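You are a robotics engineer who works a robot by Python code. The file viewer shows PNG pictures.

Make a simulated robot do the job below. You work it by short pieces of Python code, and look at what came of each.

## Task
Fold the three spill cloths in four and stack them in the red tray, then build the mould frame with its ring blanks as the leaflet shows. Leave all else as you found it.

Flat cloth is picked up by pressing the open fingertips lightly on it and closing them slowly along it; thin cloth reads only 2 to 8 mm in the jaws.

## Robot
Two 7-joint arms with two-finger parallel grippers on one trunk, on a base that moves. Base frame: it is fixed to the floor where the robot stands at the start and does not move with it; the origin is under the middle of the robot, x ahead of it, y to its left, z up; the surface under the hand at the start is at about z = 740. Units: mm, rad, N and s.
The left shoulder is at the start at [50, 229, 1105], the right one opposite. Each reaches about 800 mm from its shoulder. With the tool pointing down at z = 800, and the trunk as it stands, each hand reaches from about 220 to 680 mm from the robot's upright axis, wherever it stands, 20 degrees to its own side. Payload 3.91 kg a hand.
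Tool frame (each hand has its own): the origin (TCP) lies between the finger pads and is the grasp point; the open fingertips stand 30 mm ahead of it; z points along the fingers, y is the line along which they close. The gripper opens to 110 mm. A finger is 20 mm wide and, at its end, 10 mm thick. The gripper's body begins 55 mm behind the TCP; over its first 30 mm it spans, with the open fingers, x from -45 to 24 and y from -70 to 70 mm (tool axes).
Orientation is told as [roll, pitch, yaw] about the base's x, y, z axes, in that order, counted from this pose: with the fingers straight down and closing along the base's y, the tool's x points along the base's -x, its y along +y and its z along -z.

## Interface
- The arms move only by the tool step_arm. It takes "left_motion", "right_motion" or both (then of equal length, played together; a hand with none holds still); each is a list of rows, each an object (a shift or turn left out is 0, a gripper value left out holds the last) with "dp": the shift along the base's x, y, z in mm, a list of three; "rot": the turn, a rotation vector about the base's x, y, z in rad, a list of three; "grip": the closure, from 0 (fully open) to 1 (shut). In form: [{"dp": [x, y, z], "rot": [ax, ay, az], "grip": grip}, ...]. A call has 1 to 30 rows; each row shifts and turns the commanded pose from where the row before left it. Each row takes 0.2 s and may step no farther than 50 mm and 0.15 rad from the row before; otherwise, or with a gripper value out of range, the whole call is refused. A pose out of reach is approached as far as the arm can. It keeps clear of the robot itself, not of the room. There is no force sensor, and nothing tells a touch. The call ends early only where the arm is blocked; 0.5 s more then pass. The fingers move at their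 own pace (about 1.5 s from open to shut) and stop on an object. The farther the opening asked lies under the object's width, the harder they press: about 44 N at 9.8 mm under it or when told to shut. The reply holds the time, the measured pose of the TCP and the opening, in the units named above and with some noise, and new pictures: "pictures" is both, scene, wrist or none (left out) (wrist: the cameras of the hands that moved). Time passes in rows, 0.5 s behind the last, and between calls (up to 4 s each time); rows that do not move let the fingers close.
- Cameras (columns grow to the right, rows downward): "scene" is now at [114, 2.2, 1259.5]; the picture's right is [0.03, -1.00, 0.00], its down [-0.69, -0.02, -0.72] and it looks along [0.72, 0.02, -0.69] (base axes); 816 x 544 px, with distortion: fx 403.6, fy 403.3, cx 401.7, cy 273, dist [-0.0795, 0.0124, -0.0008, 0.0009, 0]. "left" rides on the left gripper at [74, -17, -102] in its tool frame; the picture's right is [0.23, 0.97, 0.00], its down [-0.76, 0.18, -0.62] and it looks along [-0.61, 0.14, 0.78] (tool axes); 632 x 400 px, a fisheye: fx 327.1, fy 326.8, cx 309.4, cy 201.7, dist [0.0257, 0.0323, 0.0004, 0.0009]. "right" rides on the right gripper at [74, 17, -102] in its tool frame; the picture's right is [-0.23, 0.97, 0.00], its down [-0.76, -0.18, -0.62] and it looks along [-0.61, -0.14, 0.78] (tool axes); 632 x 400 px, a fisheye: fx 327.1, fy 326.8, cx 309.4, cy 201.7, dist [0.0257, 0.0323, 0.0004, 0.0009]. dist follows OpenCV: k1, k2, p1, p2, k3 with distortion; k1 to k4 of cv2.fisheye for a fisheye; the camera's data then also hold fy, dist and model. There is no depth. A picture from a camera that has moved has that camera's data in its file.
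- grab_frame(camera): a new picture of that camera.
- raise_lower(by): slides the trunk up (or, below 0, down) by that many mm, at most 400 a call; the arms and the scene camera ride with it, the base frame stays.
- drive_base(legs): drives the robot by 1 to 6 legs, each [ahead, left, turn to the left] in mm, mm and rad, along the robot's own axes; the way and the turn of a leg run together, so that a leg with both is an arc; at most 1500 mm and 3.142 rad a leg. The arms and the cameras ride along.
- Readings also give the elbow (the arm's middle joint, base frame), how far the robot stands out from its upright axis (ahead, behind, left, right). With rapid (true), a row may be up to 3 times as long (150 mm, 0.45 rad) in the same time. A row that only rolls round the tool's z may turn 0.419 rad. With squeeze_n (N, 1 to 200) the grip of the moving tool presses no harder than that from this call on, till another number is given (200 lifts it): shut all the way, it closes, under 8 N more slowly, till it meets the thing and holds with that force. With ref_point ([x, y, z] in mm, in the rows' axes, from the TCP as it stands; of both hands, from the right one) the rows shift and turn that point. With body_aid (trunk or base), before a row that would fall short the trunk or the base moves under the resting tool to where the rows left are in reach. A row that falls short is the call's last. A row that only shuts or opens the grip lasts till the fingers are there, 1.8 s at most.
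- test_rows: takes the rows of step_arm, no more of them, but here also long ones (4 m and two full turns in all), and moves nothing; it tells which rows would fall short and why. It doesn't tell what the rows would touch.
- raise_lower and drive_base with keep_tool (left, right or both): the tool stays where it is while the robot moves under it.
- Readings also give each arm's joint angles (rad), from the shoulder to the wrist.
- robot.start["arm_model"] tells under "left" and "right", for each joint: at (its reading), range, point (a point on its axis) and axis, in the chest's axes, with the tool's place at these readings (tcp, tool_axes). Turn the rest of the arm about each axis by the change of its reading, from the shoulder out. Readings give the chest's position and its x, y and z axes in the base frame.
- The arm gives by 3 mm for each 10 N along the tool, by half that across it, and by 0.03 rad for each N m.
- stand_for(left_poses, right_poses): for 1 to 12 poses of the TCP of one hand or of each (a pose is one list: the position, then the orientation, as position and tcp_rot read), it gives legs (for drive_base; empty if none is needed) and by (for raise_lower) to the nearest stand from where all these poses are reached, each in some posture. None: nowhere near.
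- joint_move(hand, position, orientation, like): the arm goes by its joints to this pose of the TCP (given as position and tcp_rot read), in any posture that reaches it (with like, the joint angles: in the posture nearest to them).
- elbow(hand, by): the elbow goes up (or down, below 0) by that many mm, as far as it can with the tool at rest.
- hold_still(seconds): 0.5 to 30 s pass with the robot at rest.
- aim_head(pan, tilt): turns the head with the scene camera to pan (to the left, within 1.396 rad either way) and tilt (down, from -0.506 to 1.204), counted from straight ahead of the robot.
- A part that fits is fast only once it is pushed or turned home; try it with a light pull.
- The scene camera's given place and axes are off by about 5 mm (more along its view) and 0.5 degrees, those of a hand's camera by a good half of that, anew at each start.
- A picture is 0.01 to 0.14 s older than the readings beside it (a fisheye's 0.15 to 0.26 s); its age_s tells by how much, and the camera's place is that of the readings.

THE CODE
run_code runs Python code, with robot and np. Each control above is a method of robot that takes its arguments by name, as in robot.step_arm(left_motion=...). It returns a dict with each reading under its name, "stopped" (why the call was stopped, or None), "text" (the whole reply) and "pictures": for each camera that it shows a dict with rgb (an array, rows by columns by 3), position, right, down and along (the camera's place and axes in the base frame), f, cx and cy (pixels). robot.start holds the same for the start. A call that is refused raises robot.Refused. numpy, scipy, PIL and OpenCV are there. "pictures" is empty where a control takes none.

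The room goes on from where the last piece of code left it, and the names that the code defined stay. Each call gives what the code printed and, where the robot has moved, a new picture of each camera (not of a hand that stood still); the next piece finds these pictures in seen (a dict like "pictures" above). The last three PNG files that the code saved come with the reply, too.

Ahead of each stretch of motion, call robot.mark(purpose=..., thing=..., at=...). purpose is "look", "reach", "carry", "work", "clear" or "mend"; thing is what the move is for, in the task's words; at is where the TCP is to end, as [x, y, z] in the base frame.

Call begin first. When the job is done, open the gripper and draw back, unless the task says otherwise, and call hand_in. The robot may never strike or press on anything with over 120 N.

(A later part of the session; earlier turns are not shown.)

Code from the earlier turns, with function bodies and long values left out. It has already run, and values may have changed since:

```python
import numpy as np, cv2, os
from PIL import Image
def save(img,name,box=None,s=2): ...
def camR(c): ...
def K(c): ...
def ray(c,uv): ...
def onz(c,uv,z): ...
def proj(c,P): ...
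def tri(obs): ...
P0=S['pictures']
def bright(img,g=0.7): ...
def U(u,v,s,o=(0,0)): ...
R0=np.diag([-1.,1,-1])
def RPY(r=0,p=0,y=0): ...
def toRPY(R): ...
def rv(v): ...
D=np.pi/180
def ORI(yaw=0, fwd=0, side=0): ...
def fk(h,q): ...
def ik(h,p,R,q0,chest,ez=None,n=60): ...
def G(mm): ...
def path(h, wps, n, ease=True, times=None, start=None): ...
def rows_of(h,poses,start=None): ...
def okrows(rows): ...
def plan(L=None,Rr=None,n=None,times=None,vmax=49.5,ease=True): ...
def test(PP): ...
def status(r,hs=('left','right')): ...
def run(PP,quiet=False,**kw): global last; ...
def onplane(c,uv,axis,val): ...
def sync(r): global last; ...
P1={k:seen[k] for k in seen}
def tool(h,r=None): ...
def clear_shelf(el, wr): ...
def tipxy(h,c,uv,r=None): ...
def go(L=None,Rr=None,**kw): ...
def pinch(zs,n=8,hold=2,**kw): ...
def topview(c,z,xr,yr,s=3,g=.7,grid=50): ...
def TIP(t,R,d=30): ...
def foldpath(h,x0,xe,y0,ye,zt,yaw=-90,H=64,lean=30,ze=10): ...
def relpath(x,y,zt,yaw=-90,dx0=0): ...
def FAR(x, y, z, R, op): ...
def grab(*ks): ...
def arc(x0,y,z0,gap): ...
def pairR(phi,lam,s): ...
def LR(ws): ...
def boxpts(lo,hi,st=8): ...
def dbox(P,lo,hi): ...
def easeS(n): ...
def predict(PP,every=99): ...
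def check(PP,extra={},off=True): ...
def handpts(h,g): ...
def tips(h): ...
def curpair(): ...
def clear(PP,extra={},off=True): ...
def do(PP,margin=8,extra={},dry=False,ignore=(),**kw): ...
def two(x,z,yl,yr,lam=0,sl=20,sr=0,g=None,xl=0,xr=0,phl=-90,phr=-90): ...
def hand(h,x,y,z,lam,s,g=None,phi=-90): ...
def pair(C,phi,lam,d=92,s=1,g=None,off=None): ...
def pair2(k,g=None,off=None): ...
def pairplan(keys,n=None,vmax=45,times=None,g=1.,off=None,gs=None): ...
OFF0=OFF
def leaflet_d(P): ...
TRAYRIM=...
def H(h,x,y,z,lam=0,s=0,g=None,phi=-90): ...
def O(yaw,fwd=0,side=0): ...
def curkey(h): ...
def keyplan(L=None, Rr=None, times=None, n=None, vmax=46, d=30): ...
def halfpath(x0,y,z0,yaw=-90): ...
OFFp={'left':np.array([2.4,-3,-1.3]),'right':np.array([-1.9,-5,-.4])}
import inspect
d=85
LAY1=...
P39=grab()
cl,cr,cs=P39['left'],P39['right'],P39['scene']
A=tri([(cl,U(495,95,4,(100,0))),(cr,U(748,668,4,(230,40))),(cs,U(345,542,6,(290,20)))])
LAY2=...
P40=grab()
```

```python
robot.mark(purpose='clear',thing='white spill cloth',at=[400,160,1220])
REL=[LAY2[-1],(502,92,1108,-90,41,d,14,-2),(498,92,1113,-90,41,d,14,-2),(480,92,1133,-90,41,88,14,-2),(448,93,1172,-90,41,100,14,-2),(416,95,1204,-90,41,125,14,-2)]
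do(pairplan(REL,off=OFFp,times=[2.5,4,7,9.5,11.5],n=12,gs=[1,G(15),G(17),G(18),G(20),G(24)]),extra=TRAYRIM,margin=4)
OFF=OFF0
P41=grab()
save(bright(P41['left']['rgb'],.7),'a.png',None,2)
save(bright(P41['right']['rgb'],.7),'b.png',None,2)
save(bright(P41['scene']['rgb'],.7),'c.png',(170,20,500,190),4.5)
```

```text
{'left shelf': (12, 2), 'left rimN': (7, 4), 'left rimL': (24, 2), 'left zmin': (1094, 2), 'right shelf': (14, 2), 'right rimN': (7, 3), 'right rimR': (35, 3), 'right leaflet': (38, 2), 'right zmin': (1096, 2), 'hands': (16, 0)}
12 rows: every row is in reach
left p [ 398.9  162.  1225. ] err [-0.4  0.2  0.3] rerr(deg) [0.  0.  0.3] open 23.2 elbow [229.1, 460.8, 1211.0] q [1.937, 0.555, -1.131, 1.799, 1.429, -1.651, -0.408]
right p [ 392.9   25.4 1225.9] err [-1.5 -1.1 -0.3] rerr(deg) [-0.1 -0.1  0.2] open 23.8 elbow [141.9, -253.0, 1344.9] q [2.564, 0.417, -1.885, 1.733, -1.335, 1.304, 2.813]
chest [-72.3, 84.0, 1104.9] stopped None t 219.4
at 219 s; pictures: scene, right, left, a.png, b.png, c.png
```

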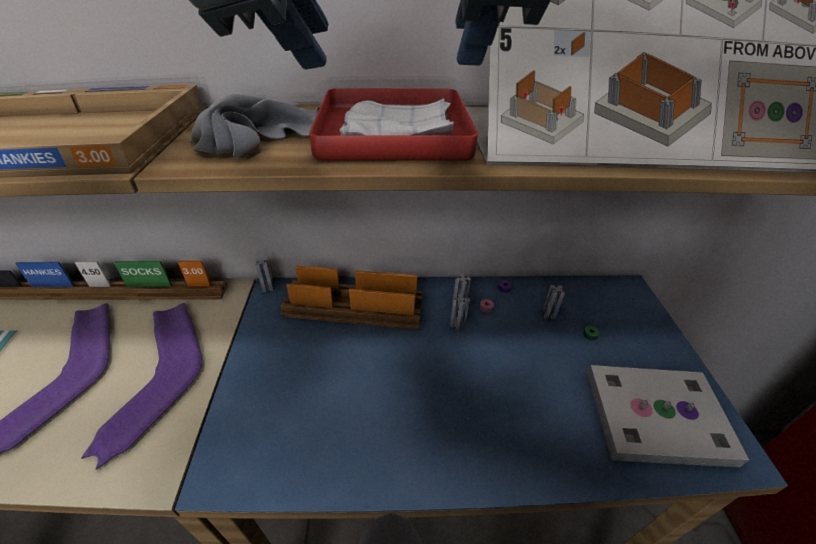

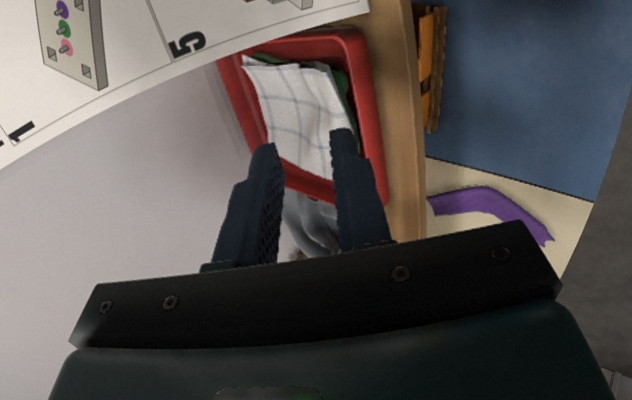

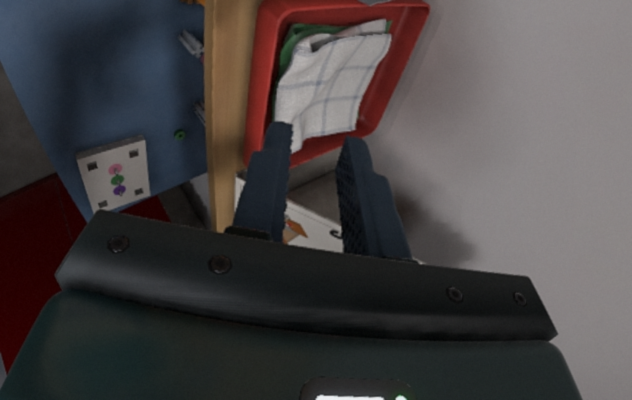

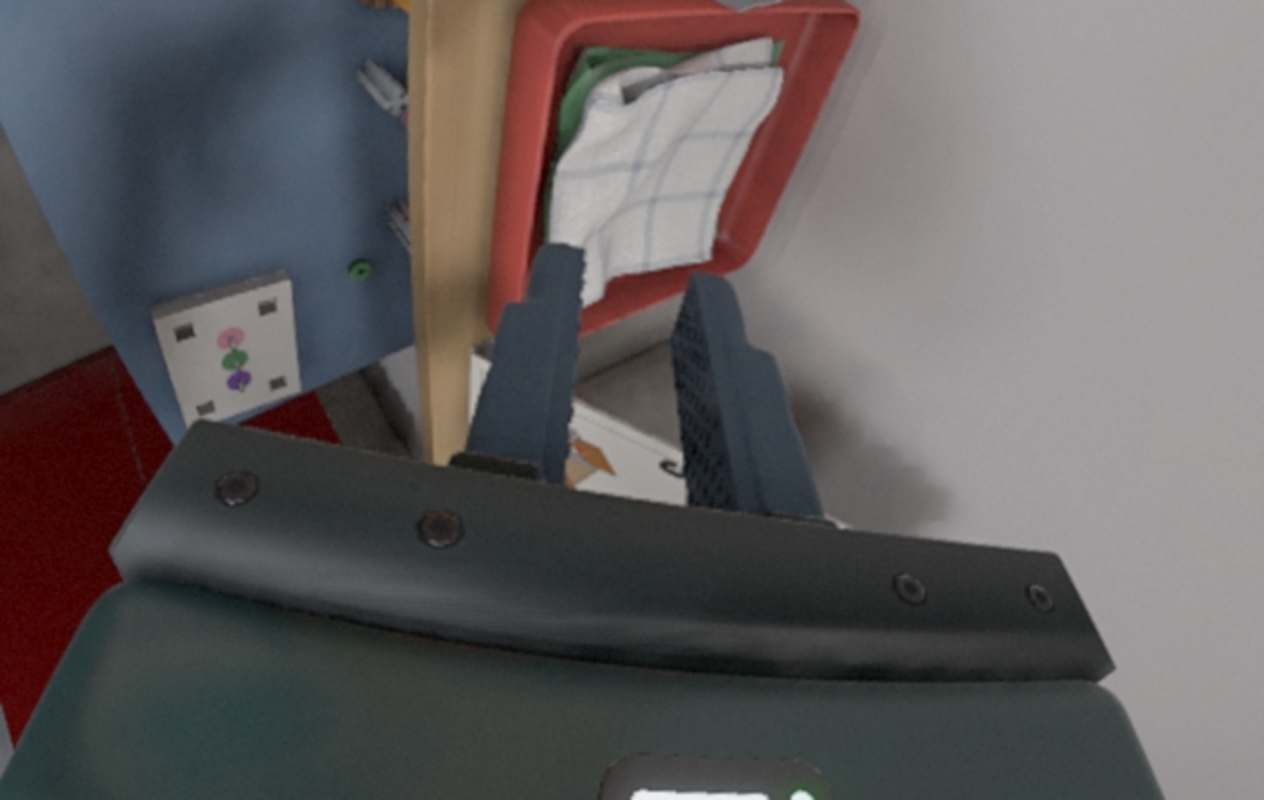

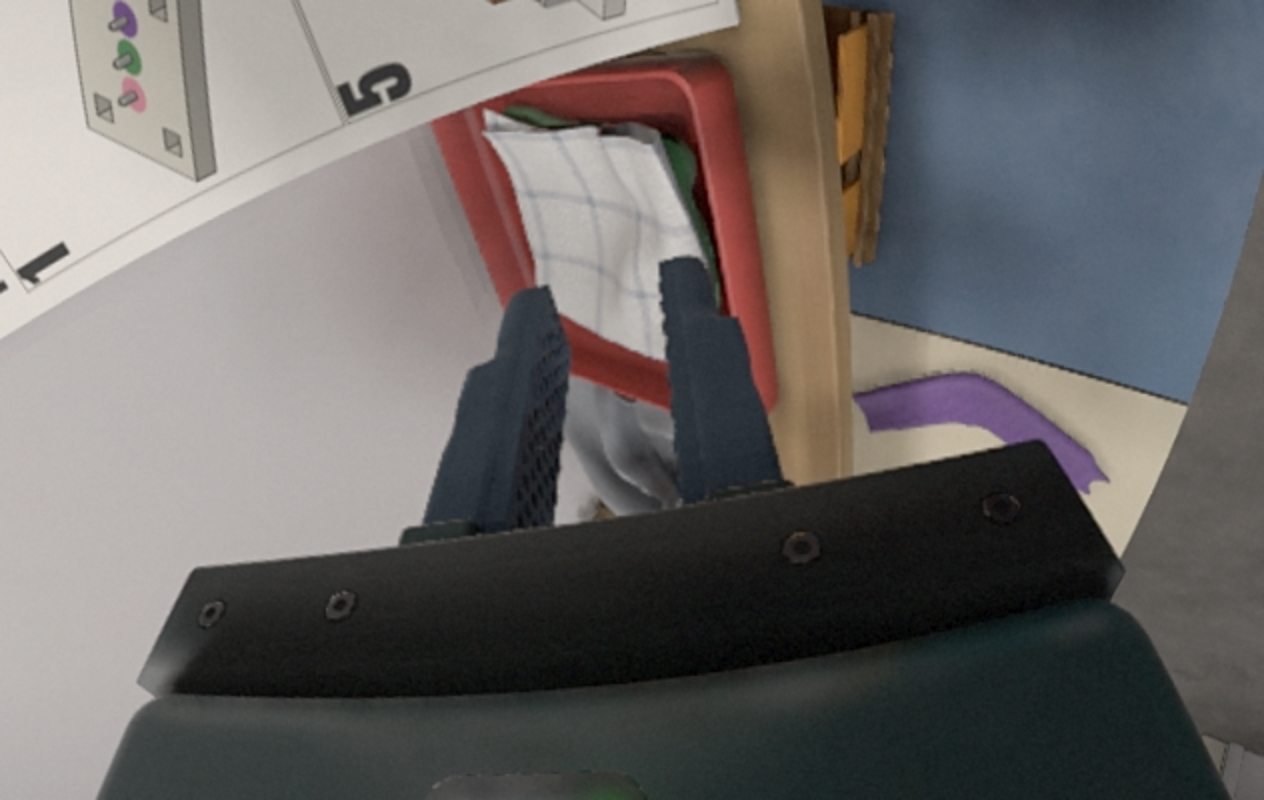

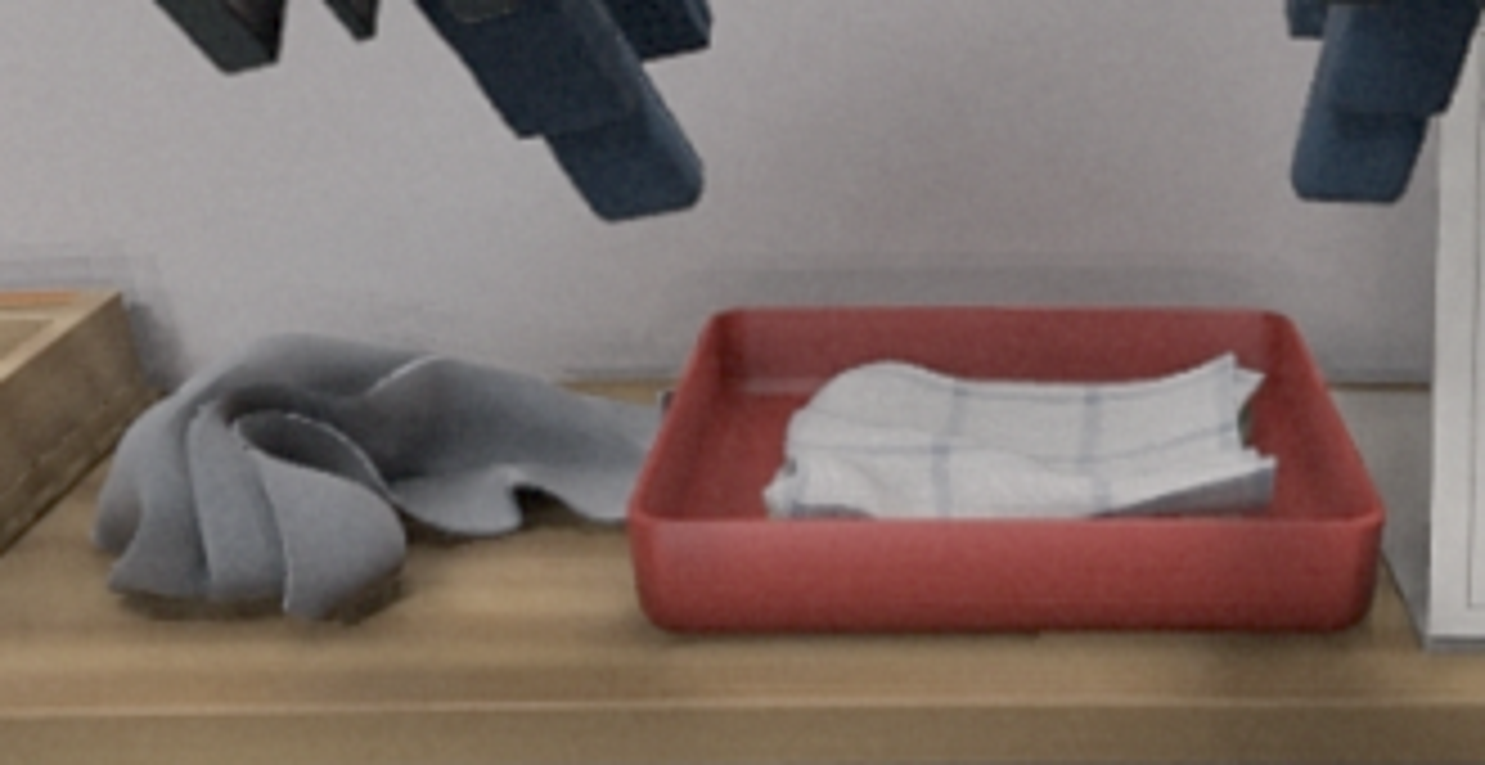

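```python
import re
cands=[]
for nme,v in list(globals().items()):
    if isinstance(v,dict) and re.match(r'^(P\d+\w*|c\w*|sc|rc|lc)$',nme):
        cams={nme:v} if 'rgb' in v else {nme+k:c for k,c in v.items() if isinstance(c,dict) and 'rgb' in c}
        for k,c in cams.items():
            p=np.array([530,260,1100.]); dv=p-c['position']
            if dv@np.array(c['along'])<=0: continue
            uv=proj(c,p[None])[0]
            h,w=c['rgb'].shape[:2]
            if 0<uv[0]<w and 0<uv[1]<h and c['position'][2]>1100: cands.append((k,np.round(c['position']),np.round(uv),round(np.linalg.norm(dv))))
for c in cands: print(c)
```

```text
Traceback (most recent call last):
  File "code83", line 11, in <module>
    if 0<uv[0]<w and 0<uv[1]<h and c['position'][2]>1100: cands.append((k,np.round(c['position']),np.round(uv),round(np.linalg.norm(dv))))
         ~~^^^
IndexError: invalid index to scalar variable.
at 219 s; pictures: none, as the robot has not moved
```

```python
cands=[]
for nme,v in list(globals().items()):
    if isinstance(v,dict) and re.match(r'^(P\d+\w*|c\w*|sc|rc|lc)$',nme):
        cams={nme:v} if 'rgb' in v else {nme+k:c for k,c in v.items() if isinstance(c,dict) and 'rgb' in c}
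        for k,c in cams.items():
            p=np.array([530,260,1100.]); dv=p-c['position']
            if dv@np.array(c['along'])<=0: continue
            uv=np.ravel(proj(c,p[None]))
            h,w=c['rgb'].shape[:2]
            if 0<uv[0]<w and 0<uv[1]<h and c['position'][2]>1100: cands.append((k,np.round(c['position']).tolist(),np.round(uv).tolist(),round(np.linalg.norm(dv))))
for c in cands: print(c)
```

```text
('P0scene', [114.0, 2.0, 1260.0], [171.0, 107.0], 515)
('P0left', [294.0, 184.0, 1340.0], [329.0, 243.0], 346)
('sc', [114.0, 2.0, 1260.0], [171.0, 107.0], 515)
('lc', [294.0, 184.0, 1340.0], [329.0, 243.0], 346)
('P1right', [194.0, 10.0, 1305.0], [565.0, 272.0], 467)
('P1left', [221.0, 268.0, 1340.0], [243.0, 273.0], 391)
('c3', [45.0, 84.0, 1265.0], [256.0, 119.0], 542)
('c', [114.0, 2.0, 1260.0], [171.0, 107.0], 515)
('P3scene', [45.0, 84.0, 1265.0], [256.0, 119.0], 542)
('P4scene', [44.0, 84.0, 1265.0], [256.0, 119.0], 543)
('P5scene', [45.0, 84.0, 1265.0], [256.0, 119.0], 542)
('P6scene', [45.0, 84.0, 1268.0], [256.0, 121.0], 543)
('P8scene', [44.0, 84.0, 1266.0], [256.0, 120.0], 543)
('P9scene', [44.0, 84.0, 1266.0], [256.0, 120.0], 543)
('P10scene', [45.0, 84.0, 1265.0], [256.0, 119.0], 542)
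('P11scene', [45.0, 84.0, 1265.0], [256.0, 119.0], 542)
('P12scene', [44.0, 84.0, 1264.0], [256.0, 119.0], 542)
('P13scene', [45.0, 84.0, 1265.0], [256.0, 119.0], 542)
('P14scene', [44.0, 84.0, 1265.0], [256.0, 119.0], 543)
('P15scene', [45.0, 84.0, 1264.0], [256.0, 118.0], 542)
('P16scene', [44.0, 84.0, 1264.0], [256.0, 119.0], 542)
('P17scene', [45.0, 84.0, 1268.0], [256.0, 121.0], 543)
('P19scene', [45.0, 84.0, 1265.0], [256.0, 119.0], 542)
('P20scene', [44.0, 84.0, 1266.0], [256.0, 120.0], 543)
('cr', [460.0, -32.0, 1223.0], [455.0, 336.0], 325)
('P21scene', [45.0, 84.0, 1266.0], [256.0, 120.0], 542)
('P22scene', [45.0, 84.0, 1264.0], [256.0, 119.0], 542)
('P23scene', [45.0, 84.0, 1264.0], [256.0, 118.0], 542)
('P24scene', [43.0, 84.0, 1264.0], [256.0, 118.0], 543)
('P25scene', [45.0, 84.0, 1264.0], [256.0, 118.0], 542)
('P26scene', [44.0, 84.0, 1266.0], [256.0, 120.0], 543)
('P27scene', [44.0, 84.0, 1266.0], [256.0, 120.0], 543)
('P28scene', [45.0, 84.0, 1265.0], [256.0, 119.0], 542)
('P29right', [331.0, -31.0, 1278.0], [384.0, 235.0], 395)
('P29scene', [45.0, 84.0, 1265.0], [256.0, 119.0], 542)
('P30right', [404.0, -34.0, 1188.0], [339.0, 331.0], 331)
('P30scene', [45.0, 84.0, 1265.0], [256.0, 119.0], 542)
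('P31right', [318.0, -53.0, 1286.0], [335.0, 246.0], 421)
('P31scene', [45.0, 84.0, 1265.0], [256.0, 119.0], 542)
('P32scene', [44.0, 84.0, 1265.0], [256.0, 119.0], 542)
('P33scene', [44.0, 84.0, 1265.0], [256.0, 120.0], 543)
('P34scene', [45.0, 84.0, 1266.0], [256.0, 120.0], 542)
('P35scene', [45.0, 84.0, 1266.0], [256.0, 120.0], 542)
('P38right', [332.0, -32.0, 1288.0], [391.0, 230.0], 400)
('P38scene', [45.0, 84.0, 1265.0], [256.0, 119.0], 542)
('P39right', [460.0, -32.0, 1223.0], [455.0, 336.0], 325)
('P39scene', [45.0, 84.0, 1265.0], [256.0, 119.0], 542)
('cs', [45.0, 84.0, 1265.0], [256.0, 119.0], 542)
('P40right', [400.0, -36.0, 1194.0], [339.0, 325.0], 336)
('P40scene', [45.0, 84.0, 1266.0], [256.0, 120.0], 542)
('P41right', [314.0, -53.0, 1290.0], [333.0, 242.0], 425)
('P41scene', [45.0, 84.0, 1265.0], [256.0, 119.0], 542)
('camsP0scene', [114.0, 2.0, 1260.0], [171.0, 107.0], 515)
('camsP0left', [294.0, 184.0, 1340.0], [329.0, 243.0], 346)
at 219 s; pictures: none, as the robot has not moved
```

```python
def superres(cams,box,s=8,ref=0):
    x0,y0,x1,y1=box; acc=None;n=0
    def up(c): return cv2.resize(np.asarray(c['rgb'])[y0-6:y1+6,x0-6:x1+6].astype(np.float32),None,fx=s,fy=s,interpolation=cv2.INTER_CUBIC)
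    R=up(cams[ref]); Rg=cv2.GaussianBlur(R.mean(2),(0,0),s*.5)
    for c in cams:
        I=up(c); Ig=cv2.GaussianBlur(I.mean(2),(0,0),s*.5); W=np.eye(2,3,dtype=np.float32)
        try: cc,W=cv2.findTransformECC(Rg,Ig,W,cv2.MOTION_EUCLIDEAN,(3,60,1e-5),None,1)
        except Exception: continue
        if cc<.985: continue
        J=cv2.warpAffine(I,W,(R.shape[1],R.shape[0]),flags=cv2.INTER_CUBIC|cv2.WARP_INVERSE_MAP); J*=R.mean()/J.mean()
        acc=J if acc is None else acc+J; n+=1
    A=acc/n; A=A+1.0*(A-cv2.GaussianBlur(A,(0,0),s*.9)); print('n',n)
    return np.clip(A[6*s:-6*s,6*s:-6*s],0,255).astype(np.uint8)
many=[P41['scene']]+[robot.grab_frame(camera='scene')['pictures']['scene'] for i in range(4)]+[globals()[f'P{i}']['scene'] for i in(3,4,5,8,9,10,11,12,13,14,15,16,19,20,21,22,23,24,25,26,27,28,32,33,34,35)]
A=superres(many,(180,85,325,165),10); Image.fromarray(bright(A,.6)).save('a.png')
save(bright(P0['left']['rgb'],.7),'b.png',(230,150,430,310),6)
save(bright(P1['left']['rgb'],.7),'c.png',(150,180,350,340),6)
```

```text
n 5
at 219 s; pictures: a.png, b.png, c.png
```

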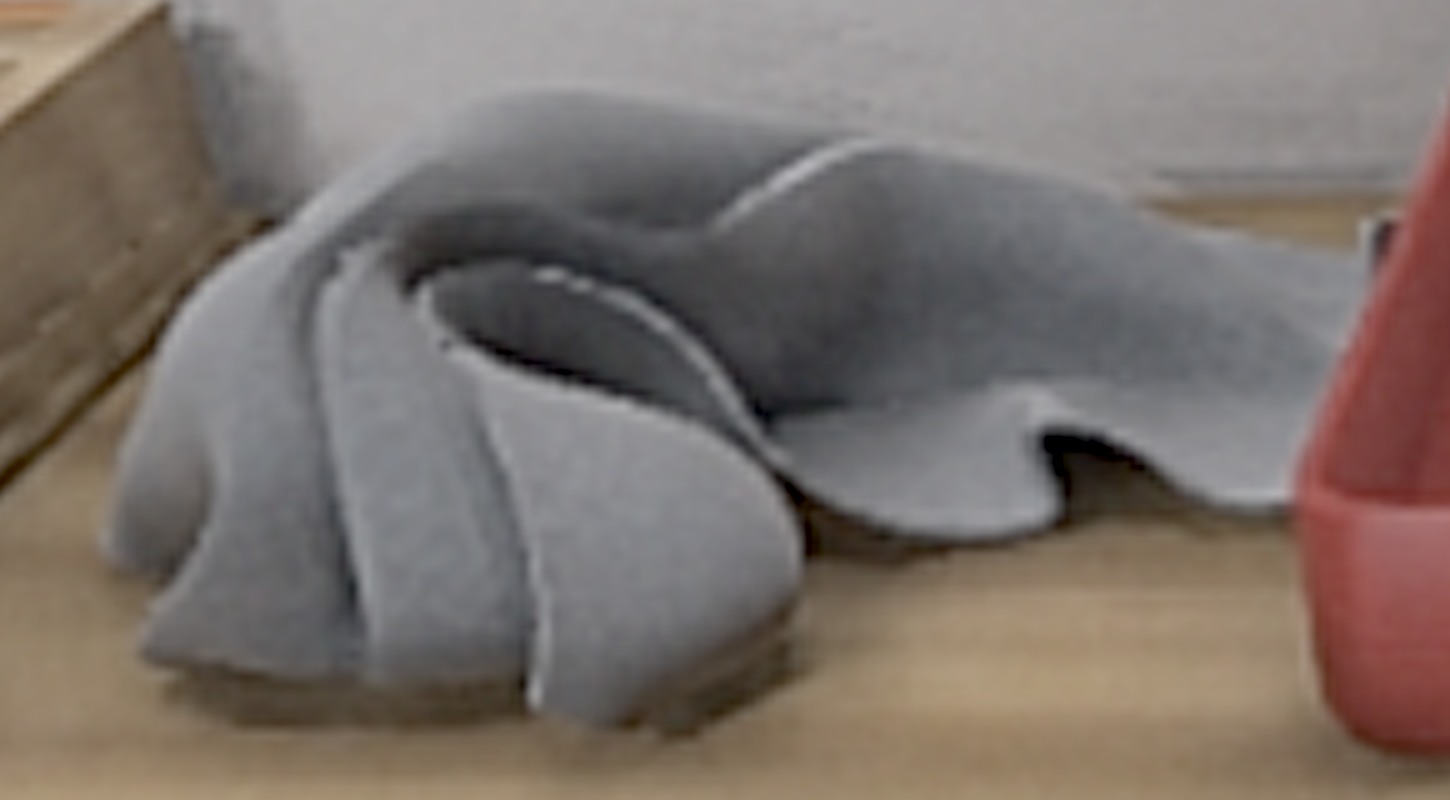

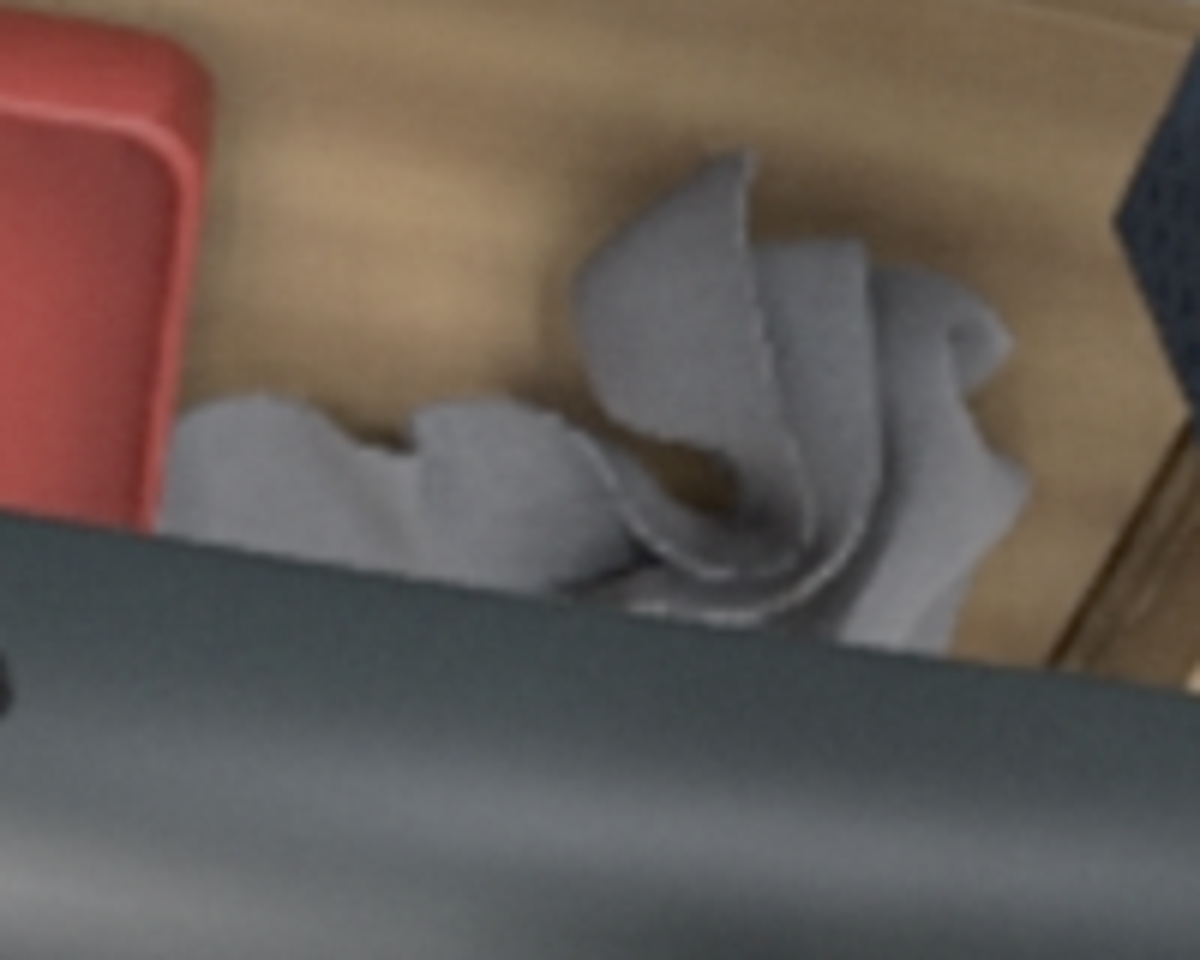

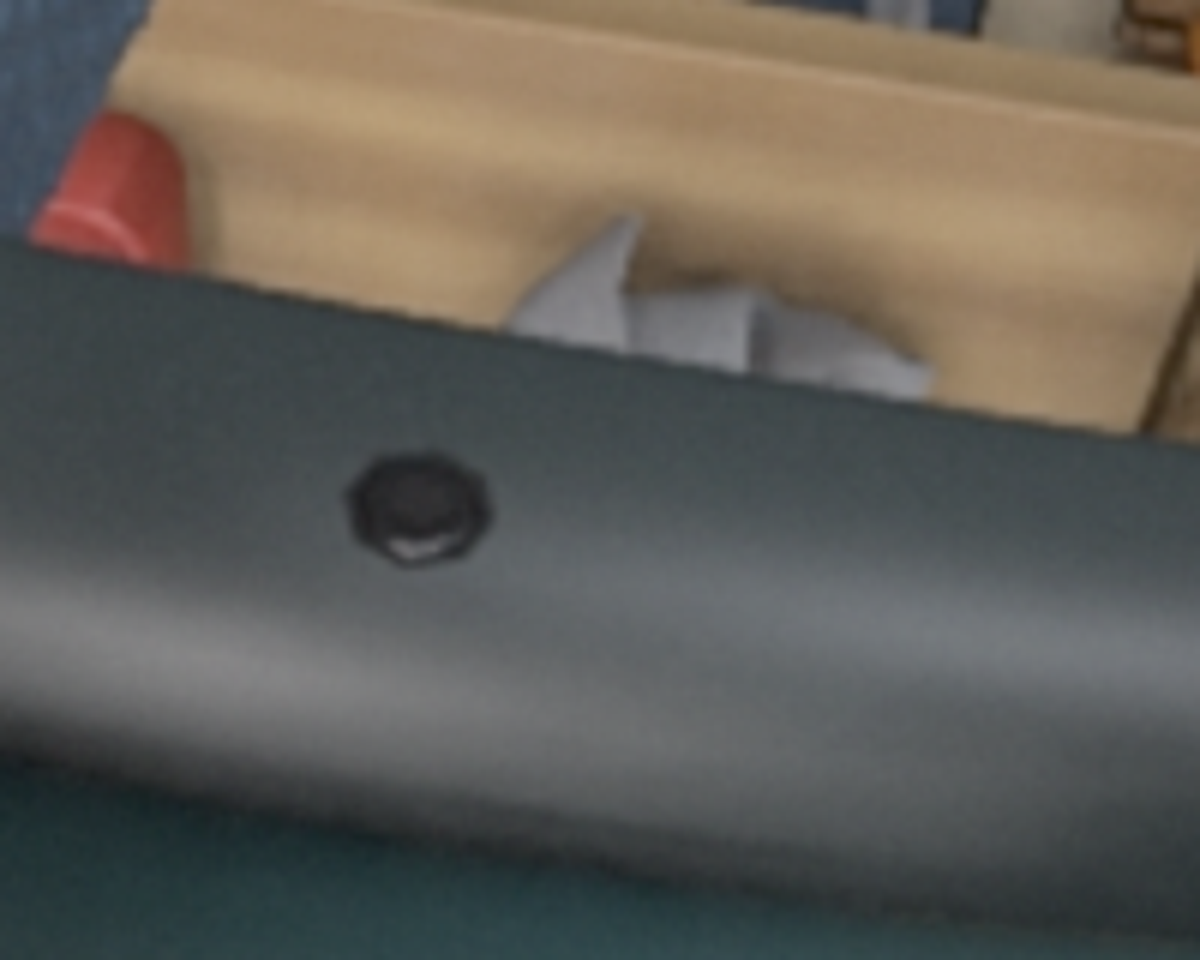

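```python
import linecache
cs=P41['scene']; c0=P0['left']
S=lambda u,v:U(u,v,10,(180,85)); Lf=lambda u,v:U(u,v,6,(230,150))
pts={'B':(S(535,712),Lf(745,155)),'e1':(S(530,540),Lf(748,250)),'e2':(S(425,295),Lf(808,530)),'e3':(S(545,270),Lf(715,577)),'e4':(S(770,450),Lf(585,440)),'e5':(S(960,540),Lf(480,400)),'e6':(S(1058,500),Lf(415,420)),'e7':(S(1045,432),Lf(408,452)),'e8':(S(1270,507),Lf(260,395)),'C':(S(140,652),Lf(1010,340)),'fold':(S(370,685),Lf(862,243)),'D':(S(105,545),Lf(1030,485))}
prev=None;tot=0
for k,(a,b) in pts.items():
    p,e=tri([(cs,a),(c0,b)]); 
    if prev is not None and k[0]=='e': tot+=np.linalg.norm(p-prev)
    prev=p; print(k,np.round(p),e,round(tot))
cl=P40['left']
for nm,uv in(('A',(820,103)),('a1',(720,50)),('a2',(885,65))):
    print(nm,[np.round(onplane(cl,U(*uv,2,(0,0)),1,y)) for y in(180,186,192)],np.round(onz(cl,U(*uv,2,(0,0)),1083)))
print(tri([(cl,U(820,103,2,(0,0))),(P39['left'],U(100,168,4,(100,0)))]))
```

```text
B [ 449.  263. 1089.] [0.7, 0.7] 0
e1 [ 455.  263. 1105.] [0.3, 0.3] 18
e2 [ 498.  286. 1117.] [0.2, 0.2] 68
e3 [ 514.  277. 1115.] [1.0, 1.0] 87
e4 [ 506.  252. 1096.] [0.6, 0.6] 119
e5 [ 514.  235. 1081.] [0.2, 0.2] 143
e6 [ 519.  224. 1084.] [0.6, 0.6] 155
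e7 [ 519.  224. 1093.] [0.1, 0.1] 164
e8 [ 521.  198. 1082.] [0.5, 0.5] 191
C [ 477.  320. 1085.] [0.0, 0.0] 191
fold [ 462.  287. 1087.] [0.2, 0.2] 191
D [ 507.  338. 1086.] [0.1, 0.1] 191
A [array([ 549.,  180., 1107.]), array([ 535.,  186., 1115.]), array([ 520.,  192., 1123.])] [ 594.  161. 1083.]
a1 [array([ 542.,  180., 1081.]), array([ 528.,  186., 1091.]), array([ 514.,  192., 1102.])] [ 538.  181. 1083.]
a2 [array([ 605.,  180., 1092.]), array([ 585.,  186., 1101.]), array([ 564.,  192., 1111.])] [ 624.  175. 1083.]
(array([ 533.2,  186.1, 1116. ]), [0.6, 0.6])
at 219 s; pictures: none, as the robot has not moved
```

```python
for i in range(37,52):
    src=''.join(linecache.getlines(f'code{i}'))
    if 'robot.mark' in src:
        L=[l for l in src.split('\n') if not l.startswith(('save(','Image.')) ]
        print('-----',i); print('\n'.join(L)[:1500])
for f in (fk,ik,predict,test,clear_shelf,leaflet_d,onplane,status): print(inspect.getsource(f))
print(curkey('left'),curkey('right'))
```

```text
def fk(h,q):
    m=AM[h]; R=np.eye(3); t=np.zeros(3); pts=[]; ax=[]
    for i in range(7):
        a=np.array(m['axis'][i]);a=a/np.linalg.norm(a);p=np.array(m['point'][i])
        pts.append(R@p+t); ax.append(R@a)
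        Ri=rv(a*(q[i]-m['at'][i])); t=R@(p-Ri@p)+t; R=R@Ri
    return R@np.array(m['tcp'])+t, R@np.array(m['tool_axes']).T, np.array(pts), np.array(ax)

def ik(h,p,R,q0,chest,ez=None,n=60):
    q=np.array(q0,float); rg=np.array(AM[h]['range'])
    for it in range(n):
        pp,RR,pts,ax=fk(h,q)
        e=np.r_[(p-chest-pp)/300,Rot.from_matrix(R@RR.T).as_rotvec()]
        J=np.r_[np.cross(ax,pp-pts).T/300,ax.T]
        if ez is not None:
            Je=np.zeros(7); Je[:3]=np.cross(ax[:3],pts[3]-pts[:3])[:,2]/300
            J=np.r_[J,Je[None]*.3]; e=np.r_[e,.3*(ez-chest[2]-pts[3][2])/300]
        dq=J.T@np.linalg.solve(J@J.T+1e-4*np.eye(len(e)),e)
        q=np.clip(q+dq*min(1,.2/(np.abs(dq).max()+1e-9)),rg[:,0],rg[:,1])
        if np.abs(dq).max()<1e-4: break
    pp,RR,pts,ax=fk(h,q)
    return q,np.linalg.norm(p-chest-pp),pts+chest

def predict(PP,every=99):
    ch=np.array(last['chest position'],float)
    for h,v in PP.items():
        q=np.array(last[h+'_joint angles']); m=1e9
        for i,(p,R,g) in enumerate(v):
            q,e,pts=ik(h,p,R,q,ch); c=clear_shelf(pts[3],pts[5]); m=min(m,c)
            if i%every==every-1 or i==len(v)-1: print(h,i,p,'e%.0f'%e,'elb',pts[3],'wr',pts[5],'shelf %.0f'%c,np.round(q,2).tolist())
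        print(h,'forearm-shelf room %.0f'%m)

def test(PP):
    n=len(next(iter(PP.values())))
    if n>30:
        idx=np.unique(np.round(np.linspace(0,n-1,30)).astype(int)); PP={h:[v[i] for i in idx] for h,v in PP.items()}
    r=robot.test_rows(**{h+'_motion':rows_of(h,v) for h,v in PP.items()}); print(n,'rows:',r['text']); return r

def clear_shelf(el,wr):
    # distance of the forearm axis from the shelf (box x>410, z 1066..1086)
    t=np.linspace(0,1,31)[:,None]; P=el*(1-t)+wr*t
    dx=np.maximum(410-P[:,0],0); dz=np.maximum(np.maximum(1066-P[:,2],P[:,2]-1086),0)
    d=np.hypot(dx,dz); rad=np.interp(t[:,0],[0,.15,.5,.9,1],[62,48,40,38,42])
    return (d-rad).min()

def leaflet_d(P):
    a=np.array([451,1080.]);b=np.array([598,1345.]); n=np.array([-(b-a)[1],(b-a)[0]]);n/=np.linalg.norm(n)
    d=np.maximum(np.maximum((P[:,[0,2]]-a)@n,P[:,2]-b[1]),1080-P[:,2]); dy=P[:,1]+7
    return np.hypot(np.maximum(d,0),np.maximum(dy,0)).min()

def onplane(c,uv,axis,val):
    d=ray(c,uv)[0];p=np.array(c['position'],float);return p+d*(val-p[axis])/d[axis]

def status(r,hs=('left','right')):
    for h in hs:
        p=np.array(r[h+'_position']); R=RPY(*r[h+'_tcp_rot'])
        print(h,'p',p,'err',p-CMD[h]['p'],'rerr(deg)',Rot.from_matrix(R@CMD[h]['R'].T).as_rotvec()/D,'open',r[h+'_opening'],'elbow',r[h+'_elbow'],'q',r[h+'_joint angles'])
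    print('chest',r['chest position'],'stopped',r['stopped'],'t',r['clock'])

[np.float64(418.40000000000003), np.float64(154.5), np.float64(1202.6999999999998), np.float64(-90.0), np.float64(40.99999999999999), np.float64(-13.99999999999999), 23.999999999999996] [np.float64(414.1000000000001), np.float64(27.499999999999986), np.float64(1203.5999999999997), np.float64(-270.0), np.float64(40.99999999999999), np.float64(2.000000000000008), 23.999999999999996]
at 219 s; pictures: none, as the robot has not moved
```

```python
def r2k(R,guess):
    z=R[:,2]; side=np.arcsin(z[1])/D; fwd=np.arctan2(z[0],-z[2])/D
    M=(rv([0,-fwd*D,0])@rv([side*D,0,0])).T@R@R0.T; yaw=np.arctan2(M[1,0],M[0,0])/D
    return (yaw+360*np.round((guess-yaw)/360),fwd,side)
def AZ(az,fwd,roll=0): return rv([0,0,az*D])@O(roll,fwd,0)
RB=AZ(-48,54); kB=r2k(RB,-40); print(kB,RB)
Bp=np.array([449,263,1089.])+OFF0['left']
tB=Bp+np.array([9,-11,2.]); pre=tB-RB[:,2]*48
BOX={'box':((425,352,1080),(660,900,1130))}
PP=keyplan(L=[(405,225,1185,-70,44,-22,20),(*pre,*kB,16)],vmax=30)
print(pre,len(PP['left'])); do(PP,extra={**TRAYRIM,**BOX},dry=True); predict(PP)
print(tri([(P40['left'],U(820,103,2,(0,0))),(P39['left'],U(100,168,4,(100,0))),(cs,S(1372,222))]))
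```

```text
(np.float64(-33.13656891952107), np.float64(42.64442891866386), np.float64(-36.95709382811492)) [[-0.4  0.7  0.5]
 [ 0.4  0.7 -0.6]
 [-0.8  0.  -0.6]]
[ 435.5  277.9 1120.2] 10
{'left shelf': (29, 9), 'left box': (19, 9), 'left zmin': (1106, 9)}
10 rows: every row is in reach
left 9 [ 419.3  295.9 1137.8] e0 elb [ 125.3  586.3 1098.3] wr [ 316.4  410.2 1249.5] shelf 146 [1.44, 1.13, -0.92, 1.93, 1.73, -1.15, -0.02]
left forearm-shelf room 146
(array([ 535.3,  184.7, 1113.1]), [1.7, 0.9, 1.3])
at 219 s; pictures: scene
```

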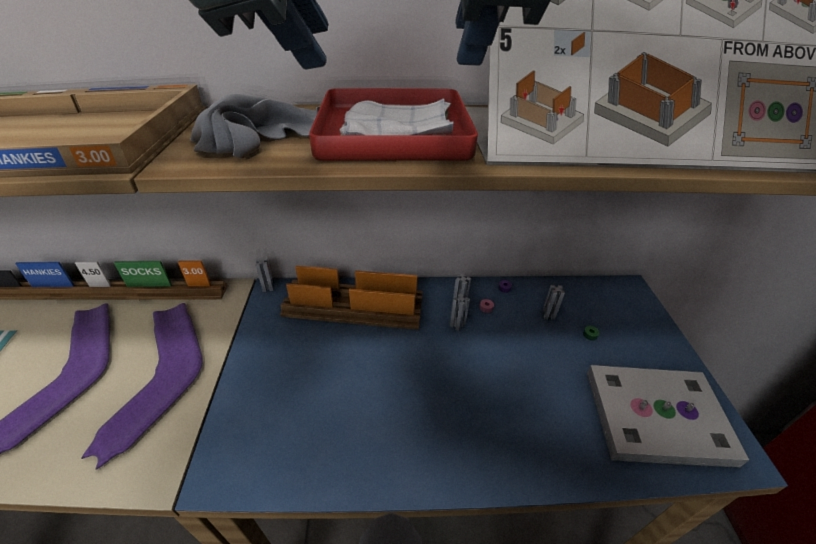

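```python
save(bright(cs['rgb'],.7),'a.png',(60,70,260,200),6)
save(bright(P1['left']['rgb'],.7),'b.png',None,2)
print(onz(cs,(127,172),1081),onz(cs,(207,108),1081),onz(cs,(135,181),1081))
PP=keyplan(L=[(405,225,1185,-70,44,-22,20),(*pre,*kB,16),(*tB,*kB,16)],vmax=30)
do(PP,extra={**TRAYRIM,**BOX},dry=True)
```

```text
[ 431.4  377.8 1081. ] [ 639.3  368.9 1081. ] [ 409.9  357.1 1081. ]
{'left shelf': (1, 14), 'left box': (0, 13), 'left zmin': (1078, 14)}
15 rows: every row is in reach
NOT OK ['left shelf', 'left box'] True
at 219 s; pictures: scene, a.png, b.png
```

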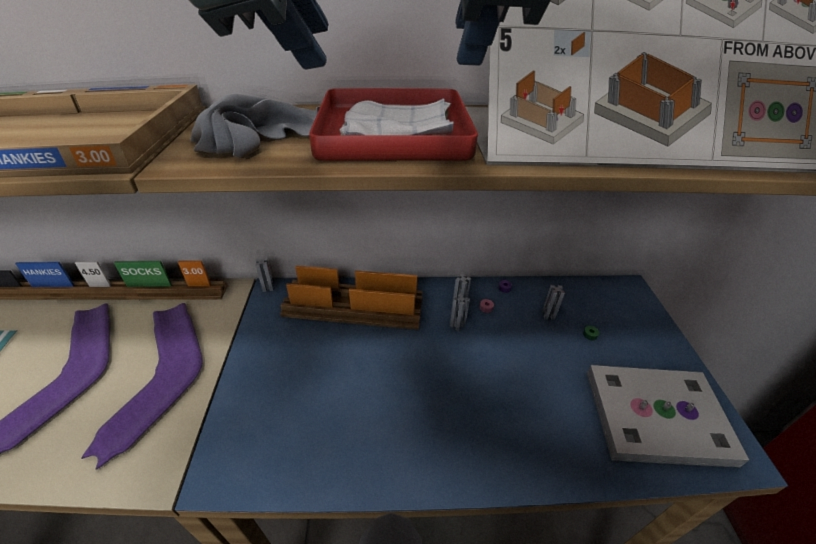

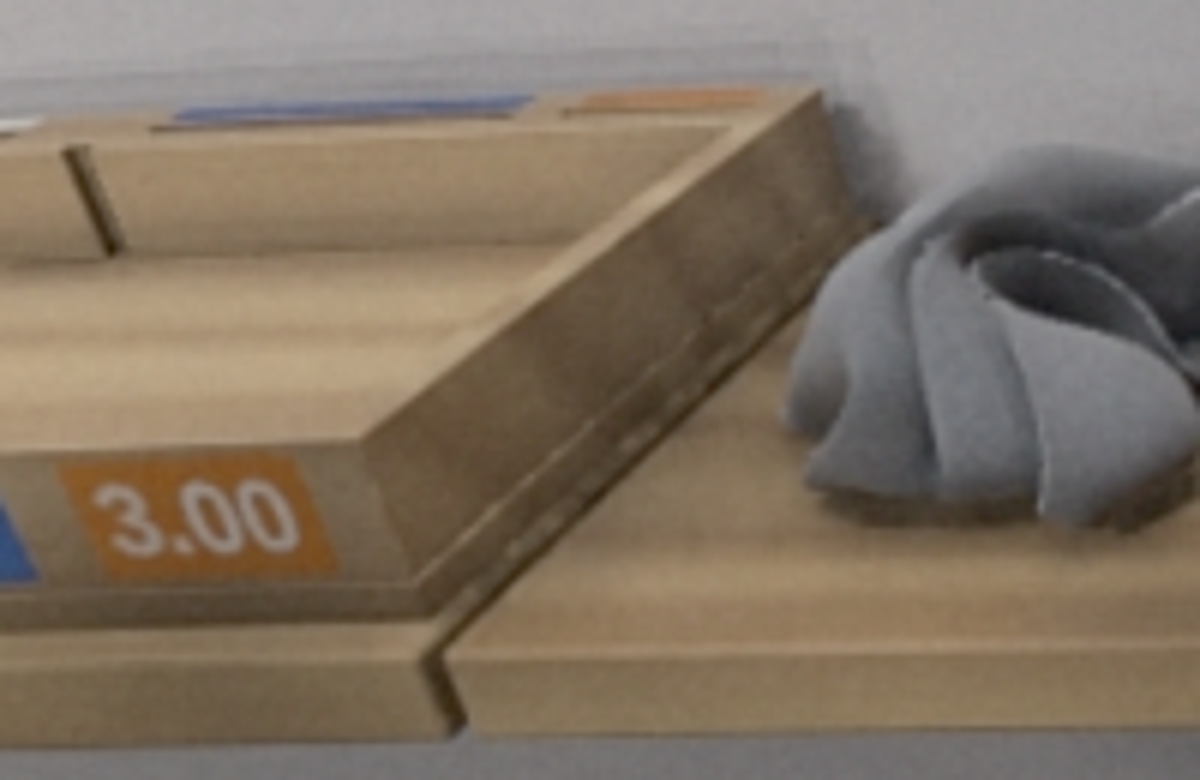

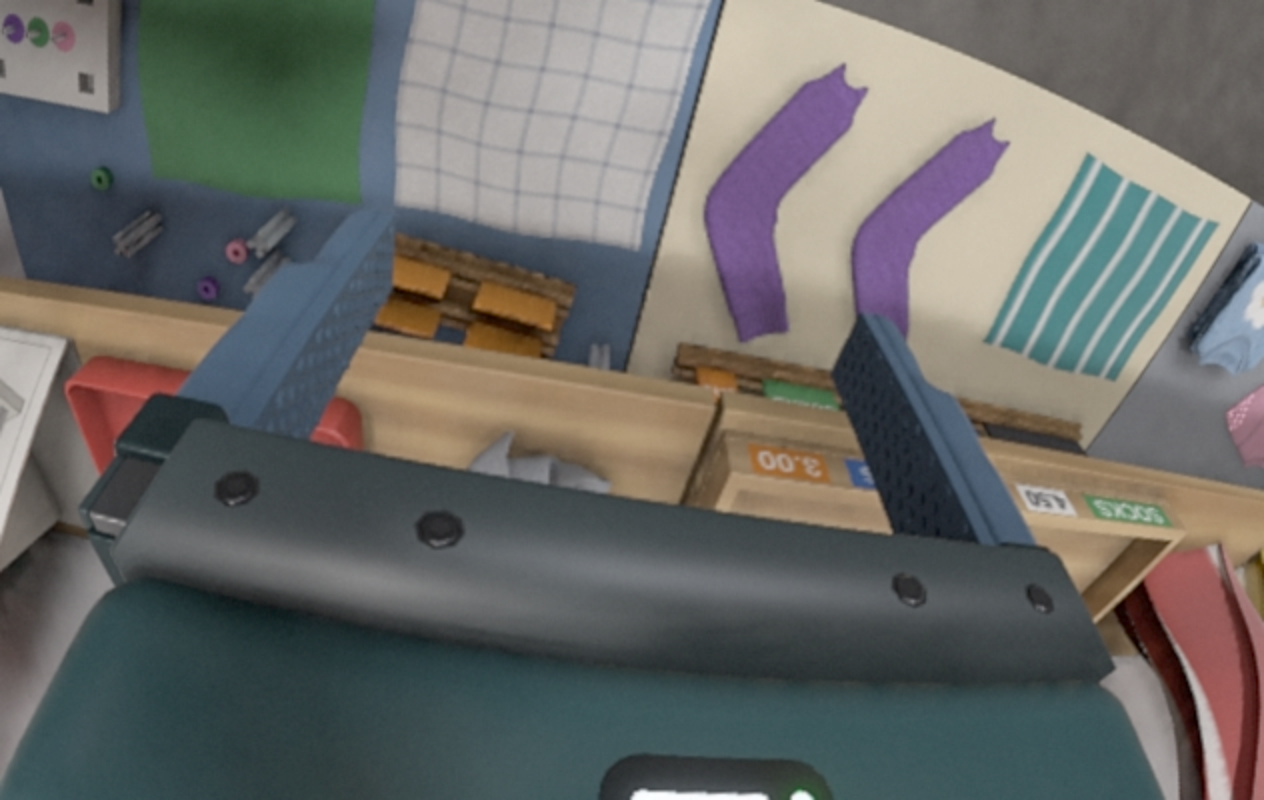

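```python
BOX={'box':((425,364,1080),(660,900,1132))}
RB=AZ(-44,50); kB=r2k(RB,-40)
tB=Bp+np.array([9,-11,2.]); pre=tB-RB[:,2]*42
PPc=keyplan(L=[(410,220,1180,-66,42,-22,20),(*pre,*kB,16),(*tB,*kB,16)],vmax=30)
print(clear(PPc,{**TRAYRIM,**BOX}))
PP=keyplan(L=[(410,220,1180,-66,42,-22,20),(*pre,*kB,16)],vmax=30)
robot.mark(purpose='reach',thing='grey spill cloth',at=TIP(tB,RB).tolist())
do(PP,extra={**TRAYRIM,**BOX})
P42=grab('left','scene')
save(bright(P42['left']['rgb'],.6),'a.png',(190,0,450,230),5)
save(bright(P42['scene']['rgb'],.6),'b.png',(150,60,350,190),6)
```

```text
{'left shelf': (1, 13), 'left wall': (185, 13), 'left rimN': (55, 13), 'left rimF': (175, 13), 'left rimR': (178, 0), 'left rimL': (54, 13), 'left box': (3, 13), 'left leaflet': (181, 0), 'left zmin': (1083, 13), 'hands': (53, 0), 'left forearm': (121, 13)}
{'left shelf': (28, 9), 'left box': (22, 9), 'left zmin': (1110, 9)}
10 rows: every row is in reach
left p [ 421.6  287.9 1138.9] err [-0.2  0.6  0.6] rerr(deg) [0.2 0.1 0. ] open 16.3 elbow [142.0, 577.2, 1105.0] q [1.499, 1.066, -0.948, 1.927, 1.642, -1.243, 0.117]
chest [-72.4, 84.0, 1105.6] stopped None t 221.9
at 222 s; pictures: scene, left, a.png, b.png
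```

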